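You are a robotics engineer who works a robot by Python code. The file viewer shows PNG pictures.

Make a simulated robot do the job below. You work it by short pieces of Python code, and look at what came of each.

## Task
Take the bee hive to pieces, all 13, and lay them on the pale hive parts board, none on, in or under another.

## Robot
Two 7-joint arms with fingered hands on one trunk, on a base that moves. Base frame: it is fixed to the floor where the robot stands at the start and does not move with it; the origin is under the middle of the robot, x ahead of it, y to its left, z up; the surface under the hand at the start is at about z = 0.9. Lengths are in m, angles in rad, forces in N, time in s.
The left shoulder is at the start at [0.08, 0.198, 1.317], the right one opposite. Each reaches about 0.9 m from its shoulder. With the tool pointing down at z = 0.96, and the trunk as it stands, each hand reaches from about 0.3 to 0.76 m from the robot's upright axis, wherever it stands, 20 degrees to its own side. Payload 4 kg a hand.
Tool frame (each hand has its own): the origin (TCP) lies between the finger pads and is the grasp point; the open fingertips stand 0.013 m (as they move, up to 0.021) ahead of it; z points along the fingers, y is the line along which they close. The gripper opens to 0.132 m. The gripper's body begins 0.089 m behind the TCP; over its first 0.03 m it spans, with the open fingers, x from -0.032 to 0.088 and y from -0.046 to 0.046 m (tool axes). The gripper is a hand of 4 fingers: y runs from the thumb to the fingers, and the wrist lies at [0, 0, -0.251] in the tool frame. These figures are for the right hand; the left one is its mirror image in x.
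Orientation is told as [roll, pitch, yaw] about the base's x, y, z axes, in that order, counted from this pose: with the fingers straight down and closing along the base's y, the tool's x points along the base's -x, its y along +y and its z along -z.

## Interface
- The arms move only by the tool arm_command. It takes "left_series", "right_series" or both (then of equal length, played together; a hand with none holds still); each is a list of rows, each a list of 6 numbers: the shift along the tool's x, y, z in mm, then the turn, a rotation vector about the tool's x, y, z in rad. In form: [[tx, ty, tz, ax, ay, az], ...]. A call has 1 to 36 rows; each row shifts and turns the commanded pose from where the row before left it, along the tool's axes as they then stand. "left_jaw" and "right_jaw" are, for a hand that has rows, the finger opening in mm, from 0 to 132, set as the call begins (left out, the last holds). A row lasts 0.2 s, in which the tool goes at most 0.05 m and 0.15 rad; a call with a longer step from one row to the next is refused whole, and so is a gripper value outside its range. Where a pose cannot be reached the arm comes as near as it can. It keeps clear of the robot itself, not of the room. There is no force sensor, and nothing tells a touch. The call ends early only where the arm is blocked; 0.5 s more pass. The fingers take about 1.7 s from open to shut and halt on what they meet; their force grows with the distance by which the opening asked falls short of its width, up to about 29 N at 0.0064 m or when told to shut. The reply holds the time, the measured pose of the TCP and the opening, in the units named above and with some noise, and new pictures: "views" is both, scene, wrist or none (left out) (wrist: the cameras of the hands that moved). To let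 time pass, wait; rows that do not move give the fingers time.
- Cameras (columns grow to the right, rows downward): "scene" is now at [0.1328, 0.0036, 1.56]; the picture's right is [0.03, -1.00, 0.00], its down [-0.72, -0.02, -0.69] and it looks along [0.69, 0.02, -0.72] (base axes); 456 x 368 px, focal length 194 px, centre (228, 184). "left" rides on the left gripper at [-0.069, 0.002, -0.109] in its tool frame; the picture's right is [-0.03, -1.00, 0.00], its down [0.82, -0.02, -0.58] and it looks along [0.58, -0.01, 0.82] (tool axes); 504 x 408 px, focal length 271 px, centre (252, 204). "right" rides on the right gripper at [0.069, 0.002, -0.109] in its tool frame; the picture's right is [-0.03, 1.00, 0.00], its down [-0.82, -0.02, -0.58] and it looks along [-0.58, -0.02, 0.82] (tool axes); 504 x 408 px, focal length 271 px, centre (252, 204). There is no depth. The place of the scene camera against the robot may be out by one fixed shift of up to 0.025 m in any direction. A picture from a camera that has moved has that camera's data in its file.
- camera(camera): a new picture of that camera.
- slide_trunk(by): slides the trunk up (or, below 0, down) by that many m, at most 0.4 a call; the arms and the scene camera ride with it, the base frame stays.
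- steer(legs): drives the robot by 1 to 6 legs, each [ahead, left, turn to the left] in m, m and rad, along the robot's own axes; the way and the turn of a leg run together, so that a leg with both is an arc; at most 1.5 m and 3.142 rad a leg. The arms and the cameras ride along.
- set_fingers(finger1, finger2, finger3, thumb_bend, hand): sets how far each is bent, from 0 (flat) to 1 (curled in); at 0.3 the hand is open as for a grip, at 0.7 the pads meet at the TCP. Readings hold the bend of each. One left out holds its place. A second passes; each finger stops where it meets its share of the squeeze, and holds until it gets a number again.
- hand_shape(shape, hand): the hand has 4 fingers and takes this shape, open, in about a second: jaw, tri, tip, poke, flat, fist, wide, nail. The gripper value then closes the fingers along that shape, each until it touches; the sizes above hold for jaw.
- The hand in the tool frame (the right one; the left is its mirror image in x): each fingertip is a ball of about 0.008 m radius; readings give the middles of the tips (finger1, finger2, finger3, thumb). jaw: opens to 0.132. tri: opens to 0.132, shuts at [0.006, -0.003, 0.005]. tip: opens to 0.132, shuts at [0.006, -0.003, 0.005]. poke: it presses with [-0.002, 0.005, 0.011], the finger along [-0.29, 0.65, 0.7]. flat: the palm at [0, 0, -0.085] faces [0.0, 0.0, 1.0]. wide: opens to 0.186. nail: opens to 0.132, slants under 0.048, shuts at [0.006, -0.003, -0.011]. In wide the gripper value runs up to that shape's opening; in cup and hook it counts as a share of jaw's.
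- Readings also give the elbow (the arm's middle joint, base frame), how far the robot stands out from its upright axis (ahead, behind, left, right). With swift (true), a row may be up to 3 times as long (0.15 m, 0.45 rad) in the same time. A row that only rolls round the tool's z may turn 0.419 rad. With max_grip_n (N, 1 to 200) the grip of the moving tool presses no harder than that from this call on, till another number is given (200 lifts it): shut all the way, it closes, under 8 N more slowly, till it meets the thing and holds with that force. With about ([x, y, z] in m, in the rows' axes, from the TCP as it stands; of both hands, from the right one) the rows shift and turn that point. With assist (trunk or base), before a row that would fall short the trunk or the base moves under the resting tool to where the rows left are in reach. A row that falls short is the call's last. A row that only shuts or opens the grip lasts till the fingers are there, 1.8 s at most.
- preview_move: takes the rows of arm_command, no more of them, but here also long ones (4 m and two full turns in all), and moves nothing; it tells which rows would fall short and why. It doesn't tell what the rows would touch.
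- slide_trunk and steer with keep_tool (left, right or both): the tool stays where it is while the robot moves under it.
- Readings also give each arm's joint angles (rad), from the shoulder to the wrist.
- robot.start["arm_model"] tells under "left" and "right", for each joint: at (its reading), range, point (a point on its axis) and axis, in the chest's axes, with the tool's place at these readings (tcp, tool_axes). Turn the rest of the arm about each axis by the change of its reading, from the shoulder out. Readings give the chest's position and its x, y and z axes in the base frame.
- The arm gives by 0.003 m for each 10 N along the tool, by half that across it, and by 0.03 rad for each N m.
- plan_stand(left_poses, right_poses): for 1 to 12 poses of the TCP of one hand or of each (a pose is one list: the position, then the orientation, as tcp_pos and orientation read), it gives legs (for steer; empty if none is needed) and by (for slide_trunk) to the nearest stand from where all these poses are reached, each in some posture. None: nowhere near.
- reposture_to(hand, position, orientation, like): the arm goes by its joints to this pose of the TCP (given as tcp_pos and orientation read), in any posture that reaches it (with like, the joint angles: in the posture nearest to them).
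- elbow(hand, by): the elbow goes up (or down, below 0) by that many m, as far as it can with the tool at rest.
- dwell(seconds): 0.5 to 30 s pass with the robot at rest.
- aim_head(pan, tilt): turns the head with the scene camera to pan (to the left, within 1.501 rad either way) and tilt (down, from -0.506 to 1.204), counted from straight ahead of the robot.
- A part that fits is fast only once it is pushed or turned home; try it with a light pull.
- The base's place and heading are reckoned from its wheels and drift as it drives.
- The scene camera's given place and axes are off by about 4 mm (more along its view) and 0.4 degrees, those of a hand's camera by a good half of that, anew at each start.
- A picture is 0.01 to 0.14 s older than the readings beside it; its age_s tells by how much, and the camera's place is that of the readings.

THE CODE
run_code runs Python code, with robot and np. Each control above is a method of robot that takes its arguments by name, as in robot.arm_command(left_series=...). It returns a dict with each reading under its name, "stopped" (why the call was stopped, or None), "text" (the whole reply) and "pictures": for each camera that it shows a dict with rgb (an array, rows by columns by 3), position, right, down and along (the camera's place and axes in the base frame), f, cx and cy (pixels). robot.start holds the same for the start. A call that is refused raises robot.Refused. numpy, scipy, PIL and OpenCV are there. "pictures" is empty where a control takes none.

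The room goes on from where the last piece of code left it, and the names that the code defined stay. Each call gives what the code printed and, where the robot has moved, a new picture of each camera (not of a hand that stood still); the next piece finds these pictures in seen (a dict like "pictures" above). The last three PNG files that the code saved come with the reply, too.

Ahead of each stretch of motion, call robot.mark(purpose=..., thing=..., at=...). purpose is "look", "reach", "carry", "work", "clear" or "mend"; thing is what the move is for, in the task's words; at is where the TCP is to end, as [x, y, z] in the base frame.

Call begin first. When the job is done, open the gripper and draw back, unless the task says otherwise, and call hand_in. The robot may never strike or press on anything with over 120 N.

Request:
begin()

```text
The code runs in /workdir/runs/start0.
time_s: 0.0
left_tcp_pos: [0.4213, 0.3302, 0.9862]
left_orientation: [0.001, 0.0, 0.0]
left_finger_gap: 0.1318
left_shape: jaw
left_bend: [0.3, 0.3, 0.3, 0.3]
left_fingertips: [[-0.0184, 0.073, 0.0051], [0.0184, 0.0749, 0.005], [0.0173, -0.0736, 0.0044], [-0.0179, -0.0746, 0.0048]]
left_joint angles: [0.372, -0.571, 1.665, 0.955, 1.248, -2.81, 2.445]
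left_elbow: [0.1535, 0.2243, 1.1295]
right_tcp_pos: [0.6491, -0.0691, 0.9855]
right_orientation: [-0.002, -0.002, 0.002]
right_finger_gap: 0.1319
right_shape: jaw
right_bend: [0.3, 0.3, 0.3, 0.3]
right_fingertips: [[0.0182, 0.074, 0.0053], [-0.0189, 0.0736, 0.005], [-0.018, -0.0747, 0.0057], [0.0178, -0.0744, 0.0051]]
right_joint angles: [-0.222, 0.728, 0.487, 0.714, 0.974, -2.491, -0.375]
right_elbow: [0.3545, -0.1369, 1.1678]
trunk travel left (down, up): [-0.726, 0.114]
robot x, y, heading: [0.0011, 0.0006, 0.0]
stands out: [0.707, 0.275, 0.414, 0.278]
chest position: [0.0043, 0.0005, 1.3169]
chest axes: [[1.0, 0.0, -0.0026], [0.0, 1.0, -0.0007], [0.0026, 0.0007, 1.0]]
head pan, tilt: [0.026, 0.803]
at 0 s; pictures: scene, right, left
```

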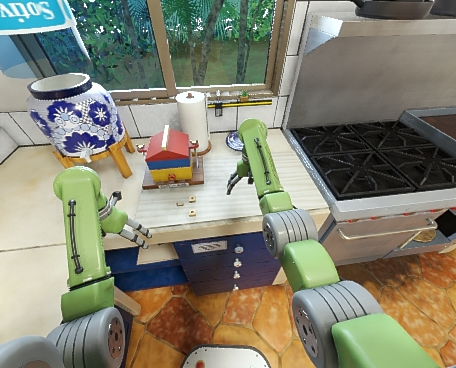

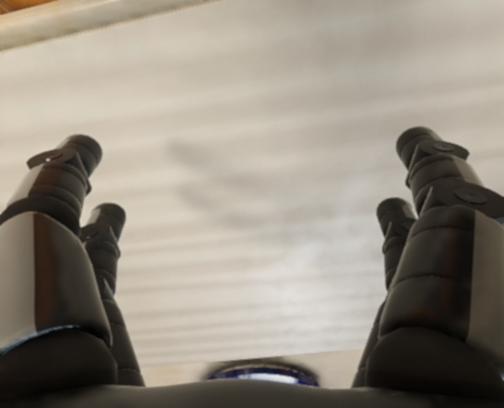

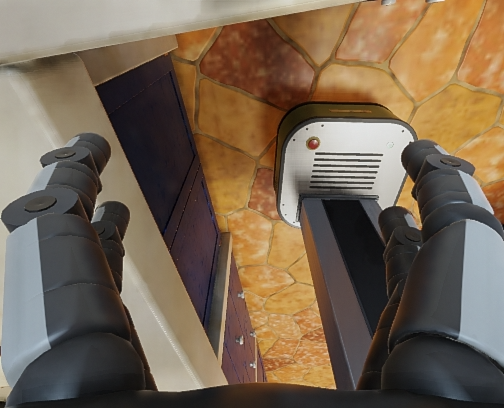

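```python
from PIL import Image
import json
print(robot.start.keys())
print(robot.start['text'])
print(robot.start['arm_model'])
p=robot.start['pictures']
for k,v in p.items():
    print(k,{a:b for a,b in v.items() if a!='rgb'}, v['rgb'].shape)
im=Image.fromarray(p['scene']['rgb'])
im.crop((110,80,270,240)).resize((1120,1120),Image.LANCZOS).save('a.png')
im.resize((456*3,368*3),Image.LANCZOS).save('b.png')
```

```text
dict_keys(['stopped', 'text', 'time_s', 'left_tcp_pos', 'left_orientation', 'left_finger_gap', 'left_shape', 'left_bend', 'left_fingertips', 'left_joint angles', 'left_elbow', 'right_tcp_pos', 'right_orientation', 'right_finger_gap', 'right_shape', 'right_bend', 'right_fingertips', 'right_joint angles', 'right_elbow', 'trunk travel left (down, up)', 'robot x, y, heading', 'stands out', 'chest position', 'chest axes', 'head pan, tilt', 'pictures', 'arm_model'])
time_s: 0.0
left_tcp_pos: [0.4213, 0.3302, 0.9862]
left_orientation: [0.001, 0.0, 0.0]
left_finger_gap: 0.1318
left_shape: jaw
left_bend: [0.3, 0.3, 0.3, 0.3]
left_fingertips: [[-0.0184, 0.073, 0.0051], [0.0184, 0.0749, 0.005], [0.0173, -0.0736, 0.0044], [-0.0179, -0.0746, 0.0048]]
left_joint angles: [0.372, -0.571, 1.665, 0.955, 1.248, -2.81, 2.445]
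left_elbow: [0.1535, 0.2243, 1.1295]
right_tcp_pos: [0.6491, -0.0691, 0.9855]
right_orientation: [-0.002, -0.002, 0.002]
right_finger_gap: 0.1319
right_shape: jaw
right_bend: [0.3, 0.3, 0.3, 0.3]
right_fingertips: [[0.0182, 0.074, 0.0053], [-0.0189, 0.0736, 0.005], [-0.018, -0.0747, 0.0057], [0.0178, -0.0744, 0.0051]]
right_joint angles: [-0.222, 0.728, 0.487, 0.714, 0.974, -2.491, -0.375]
right_elbow: [0.3545, -0.1369, 1.1678]
trunk travel left (down, up): [-0.726, 0.114]
robot x, y, heading: [0.0011, 0.0006, 0.0]
stands out: [0.707, 0.275, 0.414, 0.278]
chest position: [0.0043, 0.0005, 1.3169]
chest axes: [[1.0, 0.0, -0.0026], [0.0, 1.0, -0.0007], [0.0026, 0.0007, 1.0]]
head pan, tilt: [0.026, 0.803]
{'left': {'at': [0.3721, -0.57037, 1.66504, 0.95539, 1.24721, -2.80928, 2.44573], 'range': [[-1.8675, 1.8675], [-1.15192, 2.16421], [-0.45379, 1.65806], [0.03491, 2.56563], [-2.86234, 2.86234], [-2.86234, 2.86234], [-3.00197, 3.00197]], 'point': [[0.0763, 0.1966, 0.1005], [0.0766, 0.1967, 0.0005], [-0.0075, 0.1638, -0.1411], [0.147, 0.2241, -0.1856], [0.2432, 0.2616, -0.1723], [0.4144, 0.3285, -0.0761], [0.4148, 0.3286, -0.1461]], 'axis': [[-0.0026, -0.0007, 1.0], [0.3635, -0.9316, 0.0003], [0.3635, -0.9316, 0.0003], [0.3635, -0.9316, 0.0003], [-0.8254, -0.3222, -0.4636], [-0.6674, -0.5558, 0.4956], [-0.0054, -0.0017, 1.0]], 'slides': [False, False, False, False, False, False, False], 'tcp': [0.4158, 0.3289, -0.3274], 'tool_axes': [[-1.0, 0.0003, -0.0054], [0.0003, 1.0, 0.0017], [0.0054, 0.0017, -1.0]]}, 'right': {'at': [-0.22148, 0.7278, 0.4866, 0.71367, 0.97459, -2.49041, -0.37437], 'range': [[-1.8675, 1.8675], [-1.15192, 2.16421], [-0.45379, 1.65806], [0.03491, 2.56563], [-2.86234, 2.86234], [-2.86234, 2.86234], [-3.00197, 3.00197]], 'point': [[0.0763, -0.1985, 0.1003],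 [0.0766, -0.1984, 0.0002], [0.1859, -0.1738, -0.1249], [0.3517, -0.1365, -0.1492], [0.4533, -0.1136, -0.1486], [0.6427, -0.071, -0.0755], [0.6432, -0.071, -0.1455]], 'axis': [[0.0026, 0.0007, -1.0], [0.2196, -0.9756, -0.0001], [0.2196, -0.9756, -0.0001], [0.2196, -0.9756, -0.0001], [0.9131, 0.2055, 0.3522], [0.8097, -0.3161, -0.4945], [0.0068, -0.0008, -1.0]], 'slides': [False, False, False, False, False, False, False], 'tcp': [0.6444, -0.0712, -0.3268], 'tool_axes': [[-1.0, -0.0012, -0.0068], [-0.0012, 1.0, -0.0008], [0.0068, -0.0008, -1.0]]}}
scene {'position': array([0.1328, 0.0036, 1.56  ]), 'right': array([ 2.590e-02, -9.997e-01,  6.000e-04]), 'down': array([-0.7213, -0.0191, -0.6923]), 'along': array([ 0.6921,  0.0175, -0.7216]), 'f': 193.5, 'cx': 228.0, 'cy': 184.0, 'age_s': 0.106} (368, 456, 3)
right {'position': array([ 0.5797, -0.0678,  1.0943]), 'right': array([ 0.0238,  0.9997, -0.0019]), 'down': array([ 0.8155, -0.0184,  0.5785]), 'along': array([ 0.5783, -0.0154, -0.8157]), 'f': 271.2, 'cx': 252.0, 'cy': 204.0, 'age_s': 0.11} (408, 504, 3)
left {'position': array([0.4912, 0.3329, 1.0975]), 'right': array([ 0.0253, -0.9997, -0.0016]), 'down': array([-0.8152, -0.0216,  0.5788]), 'along': array([-0.5786, -0.0133, -0.8155]), 'f': 271.2, 'cx': 252.0, 'cy': 204.0, 'age_s': 0.098} (408, 504, 3)
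at 0 s; pictures: a.png, b.png
```

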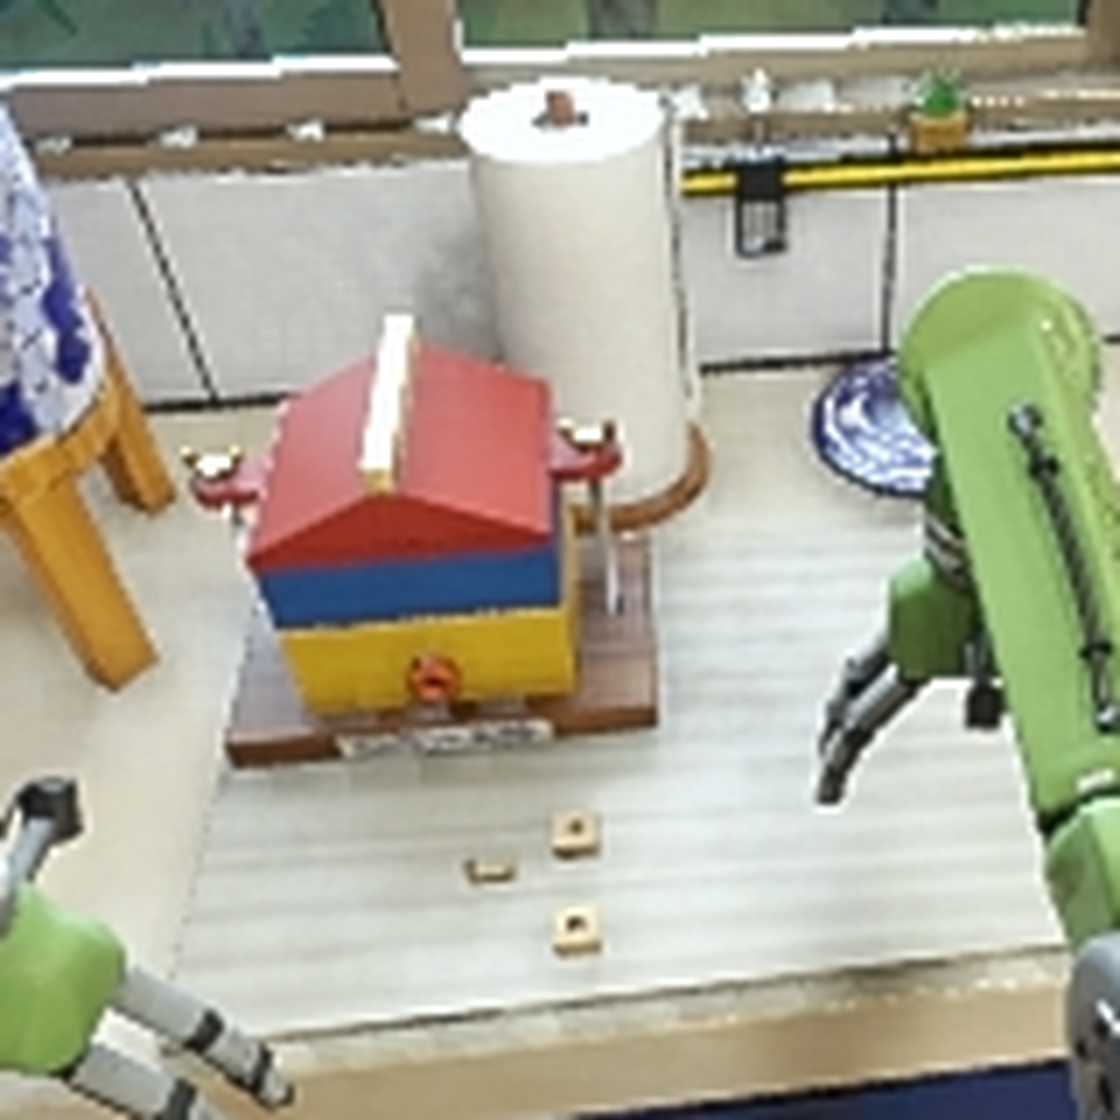

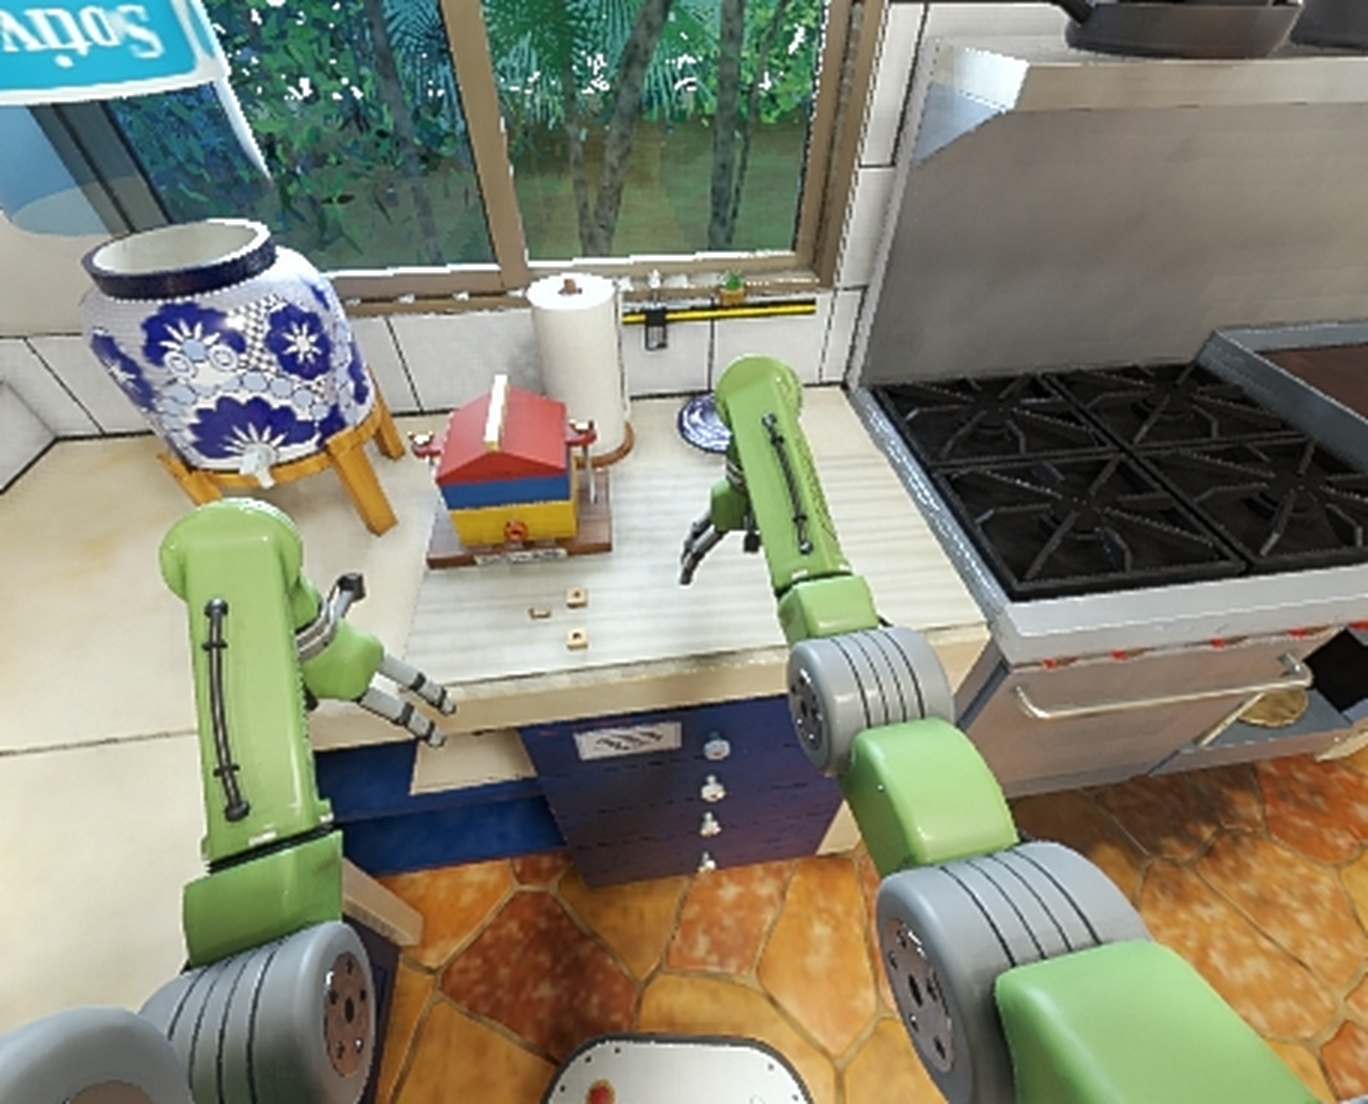

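```python
import cv2
from scipy.spatial.transform import Rotation as Rot
def ray(c,u,v):
    d=np.array(c['along'])+np.array(c['right'])*(u-c['cx'])/c['f']+np.array(c['down'])*(v-c['cy'])/c['f']
    return d/np.linalg.norm(d)
def onz(c,u,v,z):
    d=ray(c,u,v); p=np.array(c['position']); return p+d*(z-p[2])/d[2]
def proj(c,P):
    q=np.array(P)-np.array(c['position']); z=q@np.array(c['along'])
    return np.array([c['cx']+c['f']*(q@np.array(c['right']))/z, c['cy']+c['f']*(q@np.array(c['down']))/z])
def avgcam(name,n=6):
    ims=[]
    for i in range(n):
        r=robot.camera(camera=name); c=r['pictures'][name]; ims.append(c['rgb'].astype(float))
    c=dict(c); c['rgb']=np.clip(np.mean(ims,0),0,255).astype(np.uint8); c['std']=np.std(ims,0).mean()
    return c
def zoom(c,box,s,fn,grid=True,step=10):
    from PIL import ImageDraw
    im=Image.fromarray(c['rgb']).crop(box); im=im.resize((im.width*s,im.height*s),Image.BICUBIC)
    d=ImageDraw.Draw(im)
    if grid:
        for u in range((box[0]//step+1)*step,box[2],step):
            x=(u-box[0])*s; d.line([(x,0),(x,8)],fill=(255,0,255)); d.text((x+2,8),str(u),fill=(255,0,255))
        for v in range((box[1]//step+1)*step,box[3],step):
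            y=(v-box[1])*s; d.line([(0,y),(8,y)],fill=(255,0,255)); d.text((10,y-4),str(v),fill=(255,0,255))
    im.save(fn)
S0=avgcam('scene',8); print(S0['std'],S0['position'])
zoom(S0,(125,110,225,230),10,'a.png')
for n,(u,v) in dict(boardFL=(134,229),boardFR=(326,207),boardBR=(288,145),nutA=(192,199),nutB=(192,212.5),peg=(180,204),baseFL=(143,189.5),baseFR=(204,183.5)).items():
    print(n,onz(S0,u,v,0.9).round(3))
```

```text
0.6890463831201792 [0.1328 0.0036 1.56  ]
boardFL [0.515 0.376 0.9  ]
boardFR [ 0.642 -0.4    0.9  ]
boardBR [ 1.092 -0.324  0.9  ]
nutA [0.67  0.176 0.9  ]
nutB [0.598 0.164 0.9  ]
peg [0.641 0.223 0.9  ]
baseFL [0.72 0.41 0.9 ]
baseFR [0.766 0.133 0.9  ]
at 0 s; pictures: a.png
```

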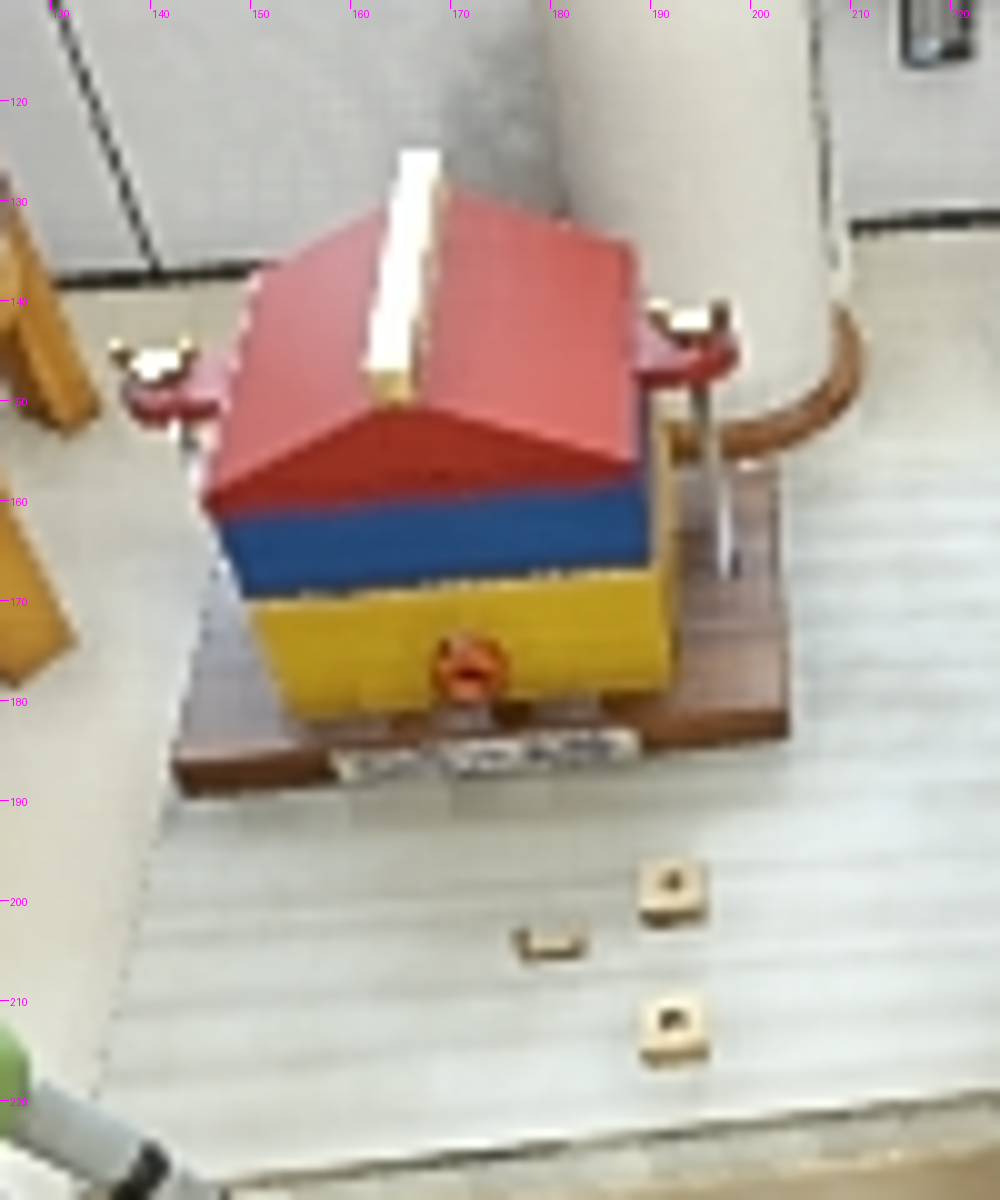

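```python
L0=avgcam('left',3); R0=avgcam('right',3)
zoom(L0,(0,0,504,408),2,'a.png',step=50)
zoom(S0,(60,190,340,368),4,'b.png',step=20)
zoom(S0,(190,100,350,240),7,'c.png',step=10)
for n,(u,v,z) in dict(e1=(75,55,.9),e2=(150,240,.9),e3=(222,385,.9),f1=(0,62,.9),f2=(300,10,.9),fl1=(178,60,0),fl2=(230,235,0),fl3=(265,380,0),b1=(277,125,0.25),b2=(415,130,.25),b3=(345,103,.25)).items():
    print(n,onz(L0,u,v,z).round(3))
for n,(u,v,z) in dict(dr1=(196,296,0),dr2=(272,284,0),c1=(140,305,0.9),c2=(103,250,.9),basefront=(225,345,.25)).items():
    print(n,onz(S0,u,v,z).round(3))
```

```text
e1 [0.466 0.446 0.9  ]
e2 [0.305 0.429 0.9  ]
e3 [-0.027  0.371  0.9  ]
f1 [0.46  0.497 0.9  ]
f2 [0.493 0.305 0.9  ]
fl1 [0.342 0.598 0.   ]
fl2 [-0.496  0.429  0.   ]
fl3 [-2.269  0.145  0.   ]
b1 [0.199 0.248 0.25 ]
b2 [ 0.195 -0.196  0.25 ]
b3 [0.272 0.047 0.25 ]
dr1 [0.509 0.242 0.   ]
dr2 [ 0.603 -0.314  0.   ]
c1 [0.264 0.267 0.9  ]
c2 [0.429 0.456 0.9  ]
basefront [0.225 0.021 0.25 ]
at 0 s; pictures: a.png, b.png, c.png
```

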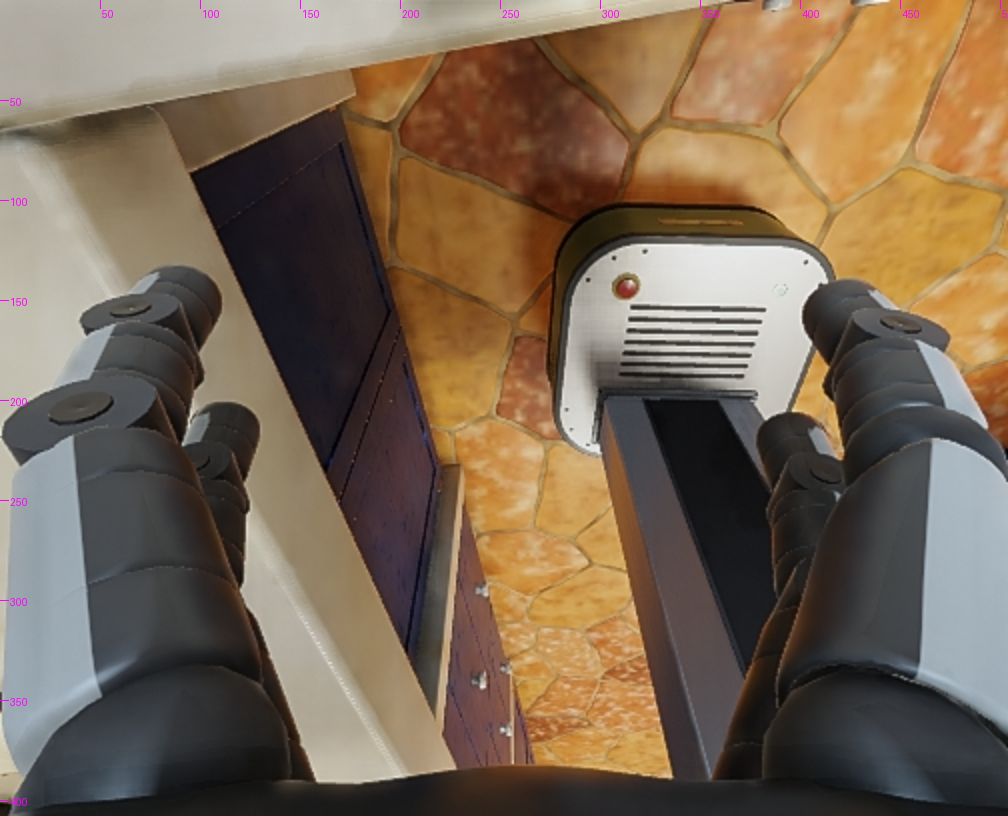

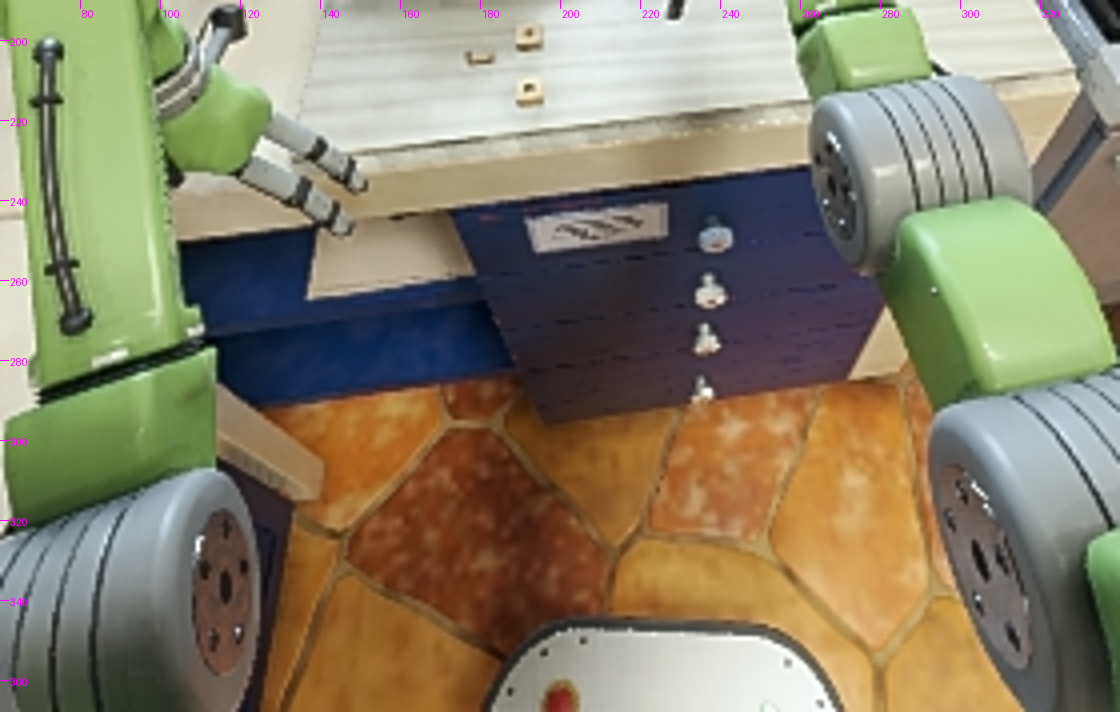

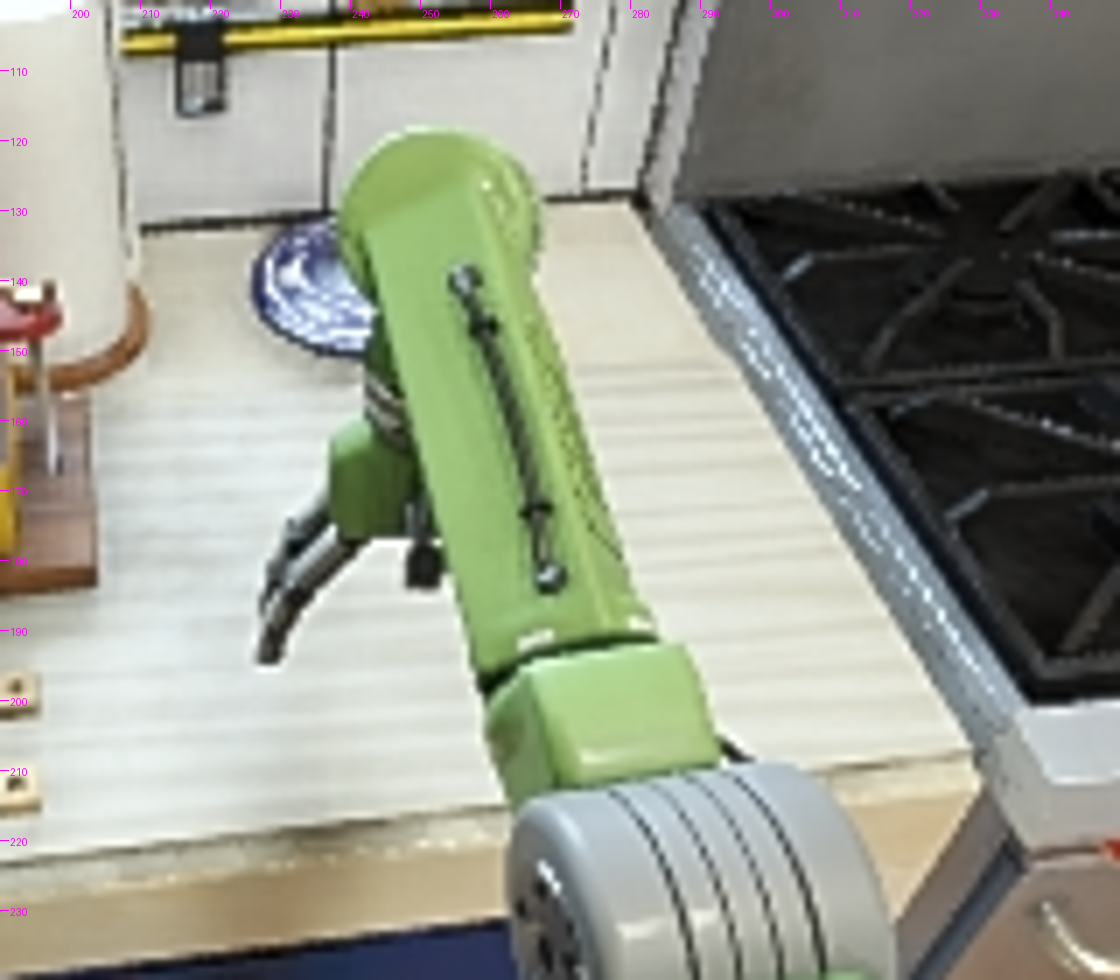

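```python
TH=0.162
U=np.array([np.cos(TH),np.sin(TH),0]); W=np.array([-np.sin(TH),np.cos(TH),0]); Z=np.array([0,0,1.])
def C(p): p=np.array(p); return np.array([p@U,p@W,p[2]])
def B(u,w,z): return u*U+w*W+z*Z
def onu(c,px,py,u):
    d=ray(c,px,py); p=np.array(c['position']); return C(p+d*(u-p@U)/(d@U))
for n,(a,b,u) in dict(baseTL=(142.3,186.5,.777),baseTR=(204,180.7,.777),yBL=(154.7,182,.785),yBR=(192,178.8,.785),yTL=(149.5,170,.785),yTR=(190.2,166.5,.785),bTL=(146.3,162,.785),bTR=(188.6,158,.785),ridge=(164,150,.785),handle=(164,147,.785),knob=(172,177,.765),nutR=(194,142,.87),nutL=(140,146,.87),rodRbase=(198,167.5,.87)).items():
    print(n,onu(S0,a,b,u).round(3))
for n,(a,b,z) in dict(baseBR=(202.5,156,.92),rodR=(198,167.5,.92),boardBR=(288,148,.9),boardFR=(322,205,.9),plate=(240,151,.9),paper=(197,155.5,.9),leg=(127,178,.9),nutA=(192,199,.91),nutB=(192,212.5,.91),peg=(180,204,.905)).items():
    print(n,C(onz(S0,a,b,z)).round(3))
AM=robot.start['arm_model']
def fk_chest(h,q):
    m=AM[h]; R=np.eye(3); t=np.zeros(3); pts=[]
    for i in range(7):
        a=np.array(m['axis'][i]); a=a/np.linalg.norm(a); p=np.array(m['point'][i])
        pts.append(R@p+t)
        Ri=Rot.from_rotvec(a*(q[i]-m['at'][i])).as_matrix()
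        t=R@(p-Ri@p)+t; R=R@Ri
    T=np.array(m['tool_axes']).T
    return R@np.array(m['tcp'])+t, R@T, pts
for h in ('left','right'):
    p,R,pts=fk_chest(h,robot.start[h+'_joint angles']); print(p+np.array(robot.start['chest position']),R.round(3))
```

```text
baseTL [0.777 0.285 0.92 ]
baseTR [0.777 0.006 0.919]
yBL [0.785 0.228 0.933]
yBR [0.785 0.06  0.931]
yTL [0.785 0.23  1.006]
yTR [0.785 0.058 1.006]
bTL [0.785 0.23  1.05 ]
bTR [0.785 0.058 1.053]
ridge [0.785 0.147 1.102]
handle [0.785 0.144 1.116]
knob [0.765 0.141 0.972]
nutR [0.87  0.032 1.072]
nutL [0.87  0.262 1.073]
rodRbase [0.87  0.031 0.923]
baseBR [0.963 0.005 0.92 ]
rodR [0.873 0.031 0.92 ]
boardBR [ 0.997 -0.485  0.9  ]
boardFR [ 0.581 -0.486  0.9  ]
plate [ 1.006 -0.206  0.9  ]
paper [0.997 0.035 0.9  ]
leg [0.866 0.378 0.9  ]
nutA [0.681 0.064 0.91 ]
nutB [0.61  0.064 0.91 ]
peg [0.665 0.115 0.905]
[0.41982588 0.32922406 0.98913982] [[-1.     0.002  0.004]
 [ 0.002  1.     0.001]
 [-0.004  0.001 -1.   ]]
[ 0.64881723 -0.07061548  0.99050356] [[-1.    -0.002  0.008]
 [-0.002  1.    -0.002]
 [-0.008 -0.002 -1.   ]]
at 0 s; pictures: none, as the robot has not moved
```

```python
from scipy.optimize import least_squares
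R0m=np.diag([-1.,1,-1])
def Rof(o): return Rot.from_euler('xyz',o).as_matrix()@R0m
def oof(R): return Rot.from_matrix(R@R0m.T).as_euler('xyz')
def Rz(a): return Rot.from_rotvec([0,0,a]).as_matrix()
def RC(yaw=0.,lean=0.,side=0.):
    # tool down, yaw against the counter; lean>0: fingers point away from the robot (about -W); side>0: fingers point to the left
    return Rot.from_rotvec(U*side).as_matrix()@Rot.from_rotvec(-W*lean).as_matrix()@Rz(TH+yaw)@R0m
ST={'r':robot.start}
def upd(r):
    ST['r']={**ST['r'],**r}; 
    if r.get('stopped'): print('STOPPED:',r['stopped'])
    return r
def pose(h): r=ST['r']; return np.array(r[h+'_tcp_pos']),Rof(r[h+'_orientation'])
def ik(h,P,R,base,zc=1.3169,q0=None):
    # base=(x,y,heading)
    Rb=Rz(base[2]); c=np.array([base[0],base[1],zc])+Rb@np.array([0.0032,0,0])
    Pl=Rb.T@(P-c); Rl=Rb.T@R
    lo,hi=np.array(AM[h]['range']).T
    if q0 is None: q0=np.array(ST['r'][h+'_joint angles'])
    q0=np.clip(q0,lo+1e-3,hi-1e-3)
    def f(q):
        p,Rr,_=fk_chest(h,q)
        return np.r_[(p-Pl),0.3*Rot.from_matrix(Rr@Rl.T).as_rotvec(),0.0005*(q-q0)]
    s=least_squares(f,q0,bounds=(lo,hi)); e=f(s.x)
    return s.x,np.linalg.norm(e[:3]),np.linalg.norm(e[3:6])/.3
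qL=np.array(robot.start['left_joint angles']); qL[6]-=np.pi
qR=np.array(robot.start['right_joint angles'])
for bu,bw in ((0.19,0.05),(0.21,0.07)):
  base=(*B(bu,bw,0)[:2],TH); print(bu,bw)
  for h,u,w,z in (('right',.87,.031,1.075),('right',.87,.146,1.11),('right',.87,.146,1.0),('left',.87,.261,1.075),('left',.87,.031,1.075),('left',.87,.146,1.11),('left',.92,.146,1.04),('left',.87,.146,1.22),('left',.87,.146,.97),('left',.7,-.15,.97),('right',.87,-.35,.97)):
    q,e,er=ik(h,B(u,w,z),RC(0 if h=='right' else np.pi),base,q0=qR if h=='right' else qL)
    print(' ',h,u,w,z,q.round(2),round(e,4),round(er,3))
# scene camera shift from fingertips
for h in ('left','right'):
    p,R=pose(h)
    print(h,[proj(S0,p+R@np.array(t)).round(1) for t in robot.start[h+'_fingertips']])
```

```text
0.19 0.05
  right 0.87 0.031 1.075 [-0.29  1.17  0.26  0.47  0.94 -2.44 -0.34] 0.0 0.0
  right 0.87 0.146 1.11 [-0.46  1.63 -0.21  0.33  0.73 -2.13 -0.38] 0.0136 0.038
  right 0.87 0.146 1.0 [-0.46  1.47 -0.21  0.33  0.6  -1.88 -0.51] 0.0147 0.041
  left 0.87 0.261 1.075 [ 0.02  0.93  0.62  0.4   1.01 -2.53 -0.58] 0.0 0.0
  left 0.87 0.031 1.075 [-0.34  1.3   0.17  0.34  0.82 -2.27 -0.41] 0.0 0.0
  left 0.87 0.146 1.11 [-0.17  1.06  0.56  0.34  1.04 -2.56 -0.37] 0.0 0.0
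  left 0.92 0.146 1.04 [-0.15  1.53 -0.21  0.33  0.66 -2.   -0.76] 0.0068 0.019
  left 0.87 0.146 1.22 [-0.17  1.41  0.41  0.21  1.21 -2.76 -0.2 ] 0.0 0.0
  left 0.87 0.146 0.97 [-0.17  0.88  0.44  0.41  0.75 -2.16 -0.65] 0.0 0.0
  left 0.7 -0.15 0.97 [-0.75  0.69  0.68  0.41  0.8  -2.24 -0.02] 0.0 0.0
  right 0.87 -0.35 0.97 [ 0.32  1.2  -0.    0.47  0.69 -2.05 -1.21] 0.0 0.0
0.21 0.07
  right 0.87 0.031 1.075 [-0.27  0.95  0.53  0.49  1.06 -2.6  -0.24] 0.0 0.0
  right 0.87 0.146 1.11 [-0.44  1.46  0.    0.37  0.85 -2.32 -0.28] 0.0 0.0
  right 0.87 0.146 1.0 [-0.44  1.35 -0.08  0.38  0.67 -2.02 -0.46] 0.0 0.0
  left 0.87 0.261 1.075 [-0.01  0.78  0.8   0.4   1.08 -2.62 -0.48] 0.0 0.0
  left 0.87 0.031 1.075 [-0.39  1.15  0.36  0.34  0.88 -2.36 -0.3 ] 0.0 0.0
  left 0.87 0.146 1.11 [-0.2   0.94  0.73  0.32  1.1  -2.64 -0.27] 0.0 0.0
  left 0.92 0.146 1.04 [-0.19  1.32  0.06  0.34  0.74 -2.14 -0.64] 0.0 0.0
  left 0.87 0.146 1.22 [-0.2   1.28  0.65  0.12  1.26 -2.82 -0.11] 0.0 0.0
  left 0.87 0.146 0.97 [-0.21  0.75  0.59  0.44  0.8  -2.23 -0.57] 0.0 0.0
  left 0.7 -0.15 0.97 [-0.79  0.69  0.69  0.41  0.8  -2.24  0.02] 0.0 0.0
  right 0.87 -0.35 0.97 [ 0.36  1.05  0.12  0.58  0.76 -2.18 -1.17] 0.0 0.0
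left [array([109. , 236.2]), array([103.1, 246.7]), array([149.8, 247.5]), array([153.4, 237.3])]
right [array([230.9, 194.7]), array([231.1, 187.8]), array([267.6, 188.6]), array([268.6, 195.3])]
at 0 s; pictures: none, as the robot has not moved
```

```python
def tri(obs):
    A=np.zeros((3,3)); b=np.zeros(3)
    for c,u,v in obs:
        d=ray(c,u,v); M=np.eye(3)-np.outer(d,d); A+=M; b+=M@np.array(c['position'])
    P=np.linalg.solve(A,b)
    return P,[ (proj(c,P)-[u,v]).round(1) for c,u,v in obs]
print(tri([(S0,200.3,364.5),(L0,313,143.5)]))
for z in (0.05,0.1,0.2,0.3): print(z,onz(L0,345,103,z).round(3),onz(L0,345,119,z).round(3),onz(S0,225,345,z).round(3))
from scipy.spatial.transform import Slerp
CMD={h:pose(h) for h in ('left','right')}
def dense(p0,R0,wps,blend):
    # wps: list of (pos,R); returns dense positions, rotations with rounded corners
    P=[np.array(p0,float)]+[np.array(w[0],float) for w in wps]; Rs=[R0]+[w[1] for w in wps]
    n=len(P); sl=Slerp(np.arange(n),Rot.from_matrix(np.array(Rs)))
    L=[max(np.linalg.norm(P[i+1]-P[i]),1e-6) for i in range(n-1)]
    ts=np.linspace(0,n-1,200*(n-1)+1); out=[]
    for t in ts:
        i=min(int(t),n-2); p=P[i]+(P[i+1]-P[i])*(t-i)
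        k=int(round(t))
        if 0<k<n-1:
            bl=blend[k-1] if hasattr(blend,'__len__') else blend
            a=min(.5,bl/L[k-1]); b=min(.5,bl/L[k])
            if bl>0 and k-a<t<k+b:
                s=(0.5*(t-k+a)/a) if t<k else 0.5+0.5*(t-k)/b
                A=P[k]+(P[k-1]-P[k])*a; Bq=P[k]+(P[k+1]-P[k])*b
                p=(1-s)**2*A+2*s*(1-s)*P[k]+s*s*Bq
        out.append(p)
    return np.array(out),sl(ts)
def cost(P,Rs,v,wv):
    dp=np.linalg.norm(np.diff(P,axis=0),axis=1); da=(Rs[1:]*Rs[:-1].inv()).magnitude()
    vv=v(P[1:]) if callable(v) else v
    return np.r_[0,np.cumsum(np.maximum(dp/vv,da/wv)+1e-9)]
def sample(P,Rs,c,n):
    # trapezoid timing
    ramp=min(1.5,n/3); t=np.linspace(0,n,n*20+1); sp=np.minimum(1,np.minimum((t+.3)/ramp,(n-t+.3)/ramp)); s=np.r_[0,np.cumsum((sp[1:]+sp[:-1])/2)]; s=(s/s[-1])[::20][1:]*c[-1]
    idx=np.interp(s,c,np.arange(len(c)))
    sl=Slerp(np.arange(len(c)),Rs)
    return [(np.array([np.interp(i,np.arange(len(c)),P[:,k]) for k in range(3)]),sl(i).as_matrix()) for i in idx]
def torows(p,R,poses):
    rows=[]
    for q,Q in poses:
        rows.append([float(x) for x in np.r_[R.T@(q-p)*1000,Rot.from_matrix(R.T@Q).as_rotvec()]]); p,R=q,Q
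    return rows
def plan(v=0.04,wv=0.13,blend=0.04,nmin=1,**hw):
    D={h:dense(*CMD[h],w,blend) for h,w in hw.items()}
    cs={h:cost(*D[h],v,wv) for h in D}
    n=max(nmin,int(np.ceil(max(c[-1] for c in cs.values())+1.0)))
    return {h:sample(*D[h],cs[h],n) for h in D}
def show(h):
    p,R=pose(h); e=Rot.from_matrix(R@CMD[h][1].T).as_rotvec()
    print(h,'uwz',C(p).round(4),'err',((C(p)-C(CMD[h][0]))*1000).round(1),e.round(3),'gap',ST['r'][h+'_finger_gap'],'q',np.round(ST['r'][h+'_joint angles'],2))
def run(pl,jaw={},views=None,**kw):
    n=len(next(iter(pl.values()))); r=None
    for i in range(0,n,36):
        a=dict(kw)
        for h in pl:
            a[h+'_series']=torows(*CMD[h],pl[h][i:i+36])
            if h in jaw and i==0: a[h+'_jaw']=jaw[h]
        if views and i+36>=n: a['views']=views
        r=upd(robot.arm_command(**a))
        if r['stopped']:
            for h in pl: CMD[h]=pose(h)
            print(r['text']); break
        for h in pl: CMD[h]=pl[h][min(i+36,n)-1]
    for h in pl: show(h)
    return r
def prev(pl):
    n=len(next(iter(pl.values())))
    a={h+'_series':torows(*CMD[h],pl[h][:36]) for h in pl}
    r=robot.preview_move(**a); print(n,r['text'][:700])
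def RB(yaw): return Rz(yaw)@R0m
pl=plan(left=[([0.46,0.22,1.10],RB(-np.pi/2)),([0.47,0.165,1.16],RB(-np.pi+1e-3))],right=[([0.50,-0.10,1.16],RB(0))])
prev(pl)
```

```text
(array([0.1499954 , 0.13407041, 0.27965547]), [array([ 0.7, -0.7]), array([-1.1,  0.8])])
0.05 [ 0.221 -0.021  0.05 ] [ 0.161 -0.034  0.05 ] [0.239 0.024 0.05 ]
0.1 [ 0.234 -0.004  0.1  ] [ 0.177 -0.016  0.1  ] [0.236 0.023 0.1  ]
0.2 [0.259 0.03  0.2  ] [0.208 0.019 0.2  ] [0.229 0.022 0.2  ]
0.3 [0.285 0.064 0.3  ] [0.24  0.054 0.3  ] [0.222 0.02  0.3  ]
26 left hand would fall short: row 2, 3, 4, 5, 6, 7, 8, 9, 10, 11, 12, 13, 15, 17, 19, 21, 24 (row 2: joint 3, 6 at its end (1 is at the shoulder); short by 0.011 m and 0.105 rad; no clear posture reaches the last pose from here; it does with the base -0.2 m ahead and 0.0 to the left; with assist the robot looks for a place from which the rows are in reach)
right hand would fall short: row 19, 20, 21, 22, 23, 24, 25, 26 (row 19: joint 3, 6 at its end (1 is at the shoulder); short by 0.009 m and 0.0 rad; no clear posture reaches the last pose from here; it does with the base -0.141 m ahead and 0.141 to the left; it does with the tool turned by [0.0, -0.524, 0.0] rad about the base axes; with ass
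at 0 s; pictures: scene
```

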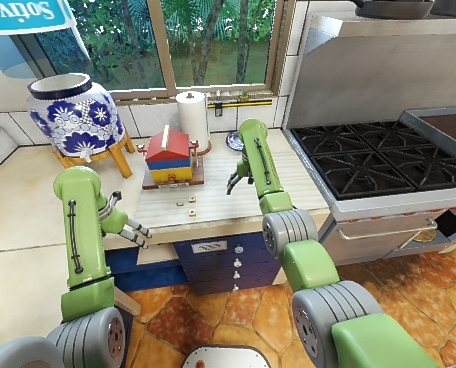

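```python
print('rows: tcp z - chest z ; cols r from shoulder')
rs=np.arange(0.30,0.68,0.03)
print('      ',' '.join('%.2f'%r for r in rs))
for dz in np.arange(-0.05,-0.6,-0.04):
    s=''
    for r in rs:
        q,e,er=ik('right',np.array([0.08+r,-0.198,1.3169+dz]),RB(0),(0,0,0),q0=qR)
        s+=' ok  ' if e<0.001 and er<0.004 else ' .   '
    print('%.2f '%dz,s)
```

```text
rows: tcp z - chest z ; cols r from shoulder
       0.30 0.33 0.36 0.39 0.42 0.45 0.48 0.51 0.54 0.57 0.60 0.63 0.66
-0.05   .    .    .    .    .    .    .    .    .    .    ok   .    .   
-0.09   .    .    .    .    .    .    .    .    .    .    ok   .    .   
-0.13   .    .    .    .    .    .    .    .    .    ok   ok   ok   .   
-0.17   .    .    .    .    .    .    .    .    ok   ok   ok   ok   .   
-0.21   .    .    .    .    .    .    ok   ok   ok   ok   ok   ok   .   
-0.25   .    .    .    .    .    .    ok   ok   ok   ok   ok   ok   .   
-0.29   .    .    .    .    ok   ok   ok   ok   ok   ok   ok   ok   .   
-0.33   .    .    ok   ok   ok   ok   ok   ok   ok   ok   ok   ok   .   
-0.37   ok   ok   ok   ok   ok   ok   ok   ok   ok   ok   ok   ok   .   
-0.41   ok   ok   ok   ok   ok   ok   ok   ok   ok   ok   ok   .    .   
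-0.45   ok   ok   ok   ok   ok   ok   ok   ok   ok   ok   ok   .    .   
-0.49   ok   ok   ok   ok   ok   ok   ok   ok   ok   ok   ok   .    .   
-0.53   ok   ok   ok   ok   ok   ok   ok   ok   ok   ok   .    .    .   
-0.57   ok   ok   ok   ok   ok   ok   ok   ok   ok   .    .    .    .
at 0 s; pictures: none, as the robot has not moved
```

```python
robot.mark(purpose='reach',thing='bee hive wing nuts',at=[0.42,0.33,1.066])
r=upd(robot.slide_trunk(by=0.08)); print(r['text'])
CMD={h:pose(h) for h in ('left','right')}
def RBl(yaw,lean,az=0.): return Rot.from_rotvec(Rz(az)@np.array([0,-lean,0])).as_matrix()@Rz(yaw)@R0m
pl=plan(left=[([0.49,0.27,1.09],RBl(-np.pi/2-0.25,0.1,-0.3)),([0.50,0.21,1.11],RBl(-np.pi-0.5,0.2,-0.5))],right=[([0.52,-0.13,1.11],RBl(0.5,0.2,0.5))])
prev(pl)
```

```text
time_s: 1.5
left_tcp_pos: [0.4199, 0.3303, 1.0659]
left_orientation: [0.001, 0.002, 0.0]
left_finger_gap: 0.1318
left_shape: jaw
left_bend: [0.3, 0.3, 0.3, 0.3]
left_fingertips: [[-0.0184, 0.073, 0.0051], [0.0184, 0.0749, 0.005], [0.0173, -0.0736, 0.0044], [-0.0179, -0.0746, 0.0048]]
left_joint angles: [0.372, -0.572, 1.676, 0.946, 1.255, -2.817, 2.454]
left_elbow: [0.1486, 0.2249, 1.2079]
right_tcp_pos: [0.6488, -0.0702, 1.0667]
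right_orientation: [-0.004, 0.0, 0.002]
right_finger_gap: 0.1319
right_shape: jaw
right_bend: [0.3, 0.3, 0.3, 0.3]
right_fingertips: [[0.0182, 0.074, 0.0053], [-0.0189, 0.0736, 0.005], [-0.018, -0.0747, 0.0057], [0.0178, -0.0744, 0.0051]]
right_joint angles: [-0.222, 0.728, 0.499, 0.702, 0.976, -2.494, -0.372]
right_elbow: [0.3554, -0.1395, 1.2446]
trunk travel left (down, up): [-0.806, 0.034]
robot x, y, heading: [0.0011, 0.0006, 0.0]
stands out: [0.707, 0.275, 0.414, 0.278]
chest position: [0.0028, 0.0007, 1.3937]
chest axes: [[1.0, 0.0, -0.0025], [0.0, 1.0, -0.0007], [0.0025, 0.0007, 1.0]]
head pan, tilt: [0.026, 0.803]
30 every row is in reach
left fingertips at the last pose, as now bent (base frame): [[0.45, 0.152, 1.103], [0.481, 0.135, 1.111], [0.551, 0.265, 1.111], [0.52, 0.282, 1.103]]
right fingertips at the last pose, as now bent (base frame): [[0.469, -0.074, 1.102], [0.5, -0.057, 1.109], [0.571, -0.187, 1.109], [0.54, -0.203, 1.101]]
at 2 s; pictures: scene, right, left
```

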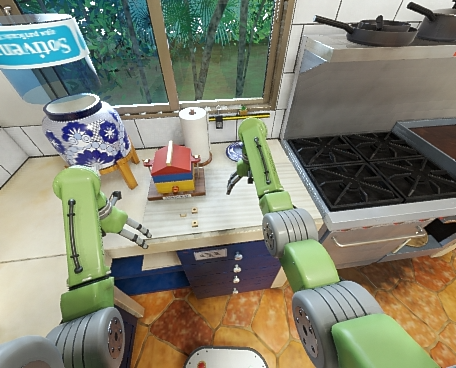

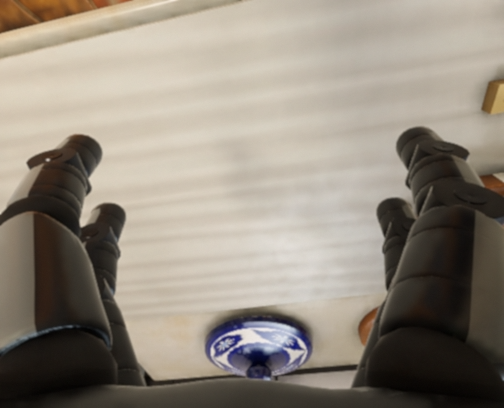

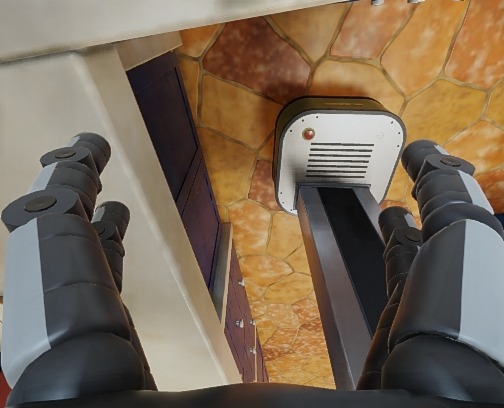

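```python
S1=avgcam('scene',4); R1=avgcam('right',3); L1=avgcam('left',2)
robot.mark(purpose='reach',thing='bee hive wing nuts',at=[0.50,0.21,1.11])
r=run(pl)
```

```text
left uwz [0.5256 0.1256 1.1121] err [-1.7 -1.   2.1] [0.004 0.002 0.002] gap 0.1318 q [ 0.09 -0.3   1.34  1.21  1.44 -2.88 -0.78]
right uwz [ 0.4915 -0.2121  1.1097] err [-0.7  0.1 -0.3] [ 0.003  0.001 -0.   ] gap 0.1319 q [-0.11 -0.25  1.37  1.06  1.2  -2.65 -0.81]
at 9 s; pictures: scene, right, left
```

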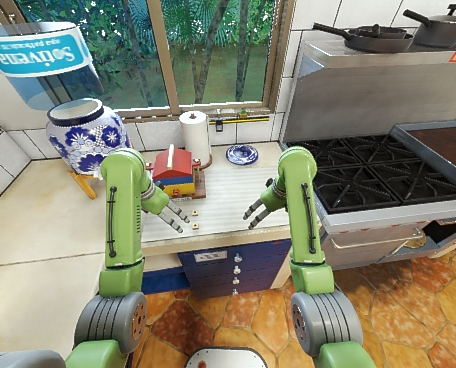

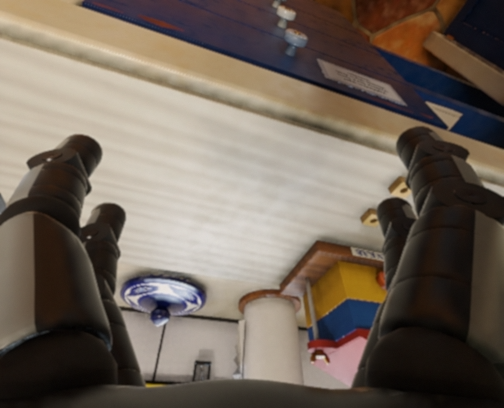

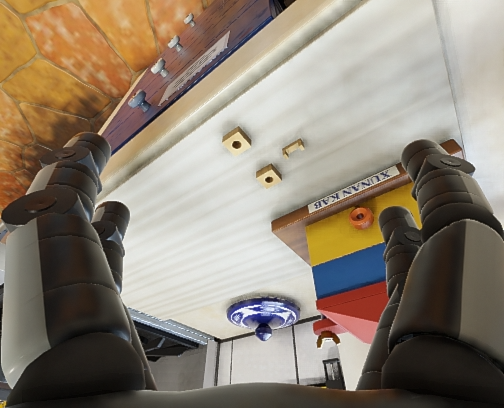

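```python
S2=avgcam('scene',4); R2=avgcam('right',5); L2=avgcam('left',5)
def up(c,box,s,fn):
    im=Image.fromarray(c['rgb']).crop(box); im.resize((im.width*s,im.height*s),Image.LANCZOS).rotate(180).save(fn)
up(L2,(200,100,480,380),4,'a.png')
# rectify the drawer note
def rect(c,o,ex,ey,nx,ny):
    X,Y=np.meshgrid(np.arange(nx),np.arange(ny)); P=o+X[...,None]*ex+Y[...,None]*ey
    q=P-np.array(c['position']); z=q@np.array(c['along'])
    mu=c['cx']+c['f']*(q@np.array(c['right']))/z-.5; mv=c['cy']+c['f']*(q@np.array(c['down']))/z-.5
    return cv2.remap(c['rgb'],mu.astype(np.float32),mv.astype(np.float32),cv2.INTER_CUBIC)
ims=[rect(c,B(.55,0.12,.85),-W*.0004,-Z*.0004,700,400) for c in (L2,R2,S0)]
Image.fromarray(np.vstack(ims)).save('b.png')
P,e=tri([(L2,139,99),(R2,296,38),(S2,239,255)]); print(C(P),e)
zoom(R2,(252,180,452,400),5,'c.png')
```

```text
[ 0.51764918 -0.12721763  0.72568127] [array([-0.7,  1.6]), array([-0.8,  6.8]), array([0.3, 2.3])]
at 9 s; pictures: a.png, b.png, c.png
```

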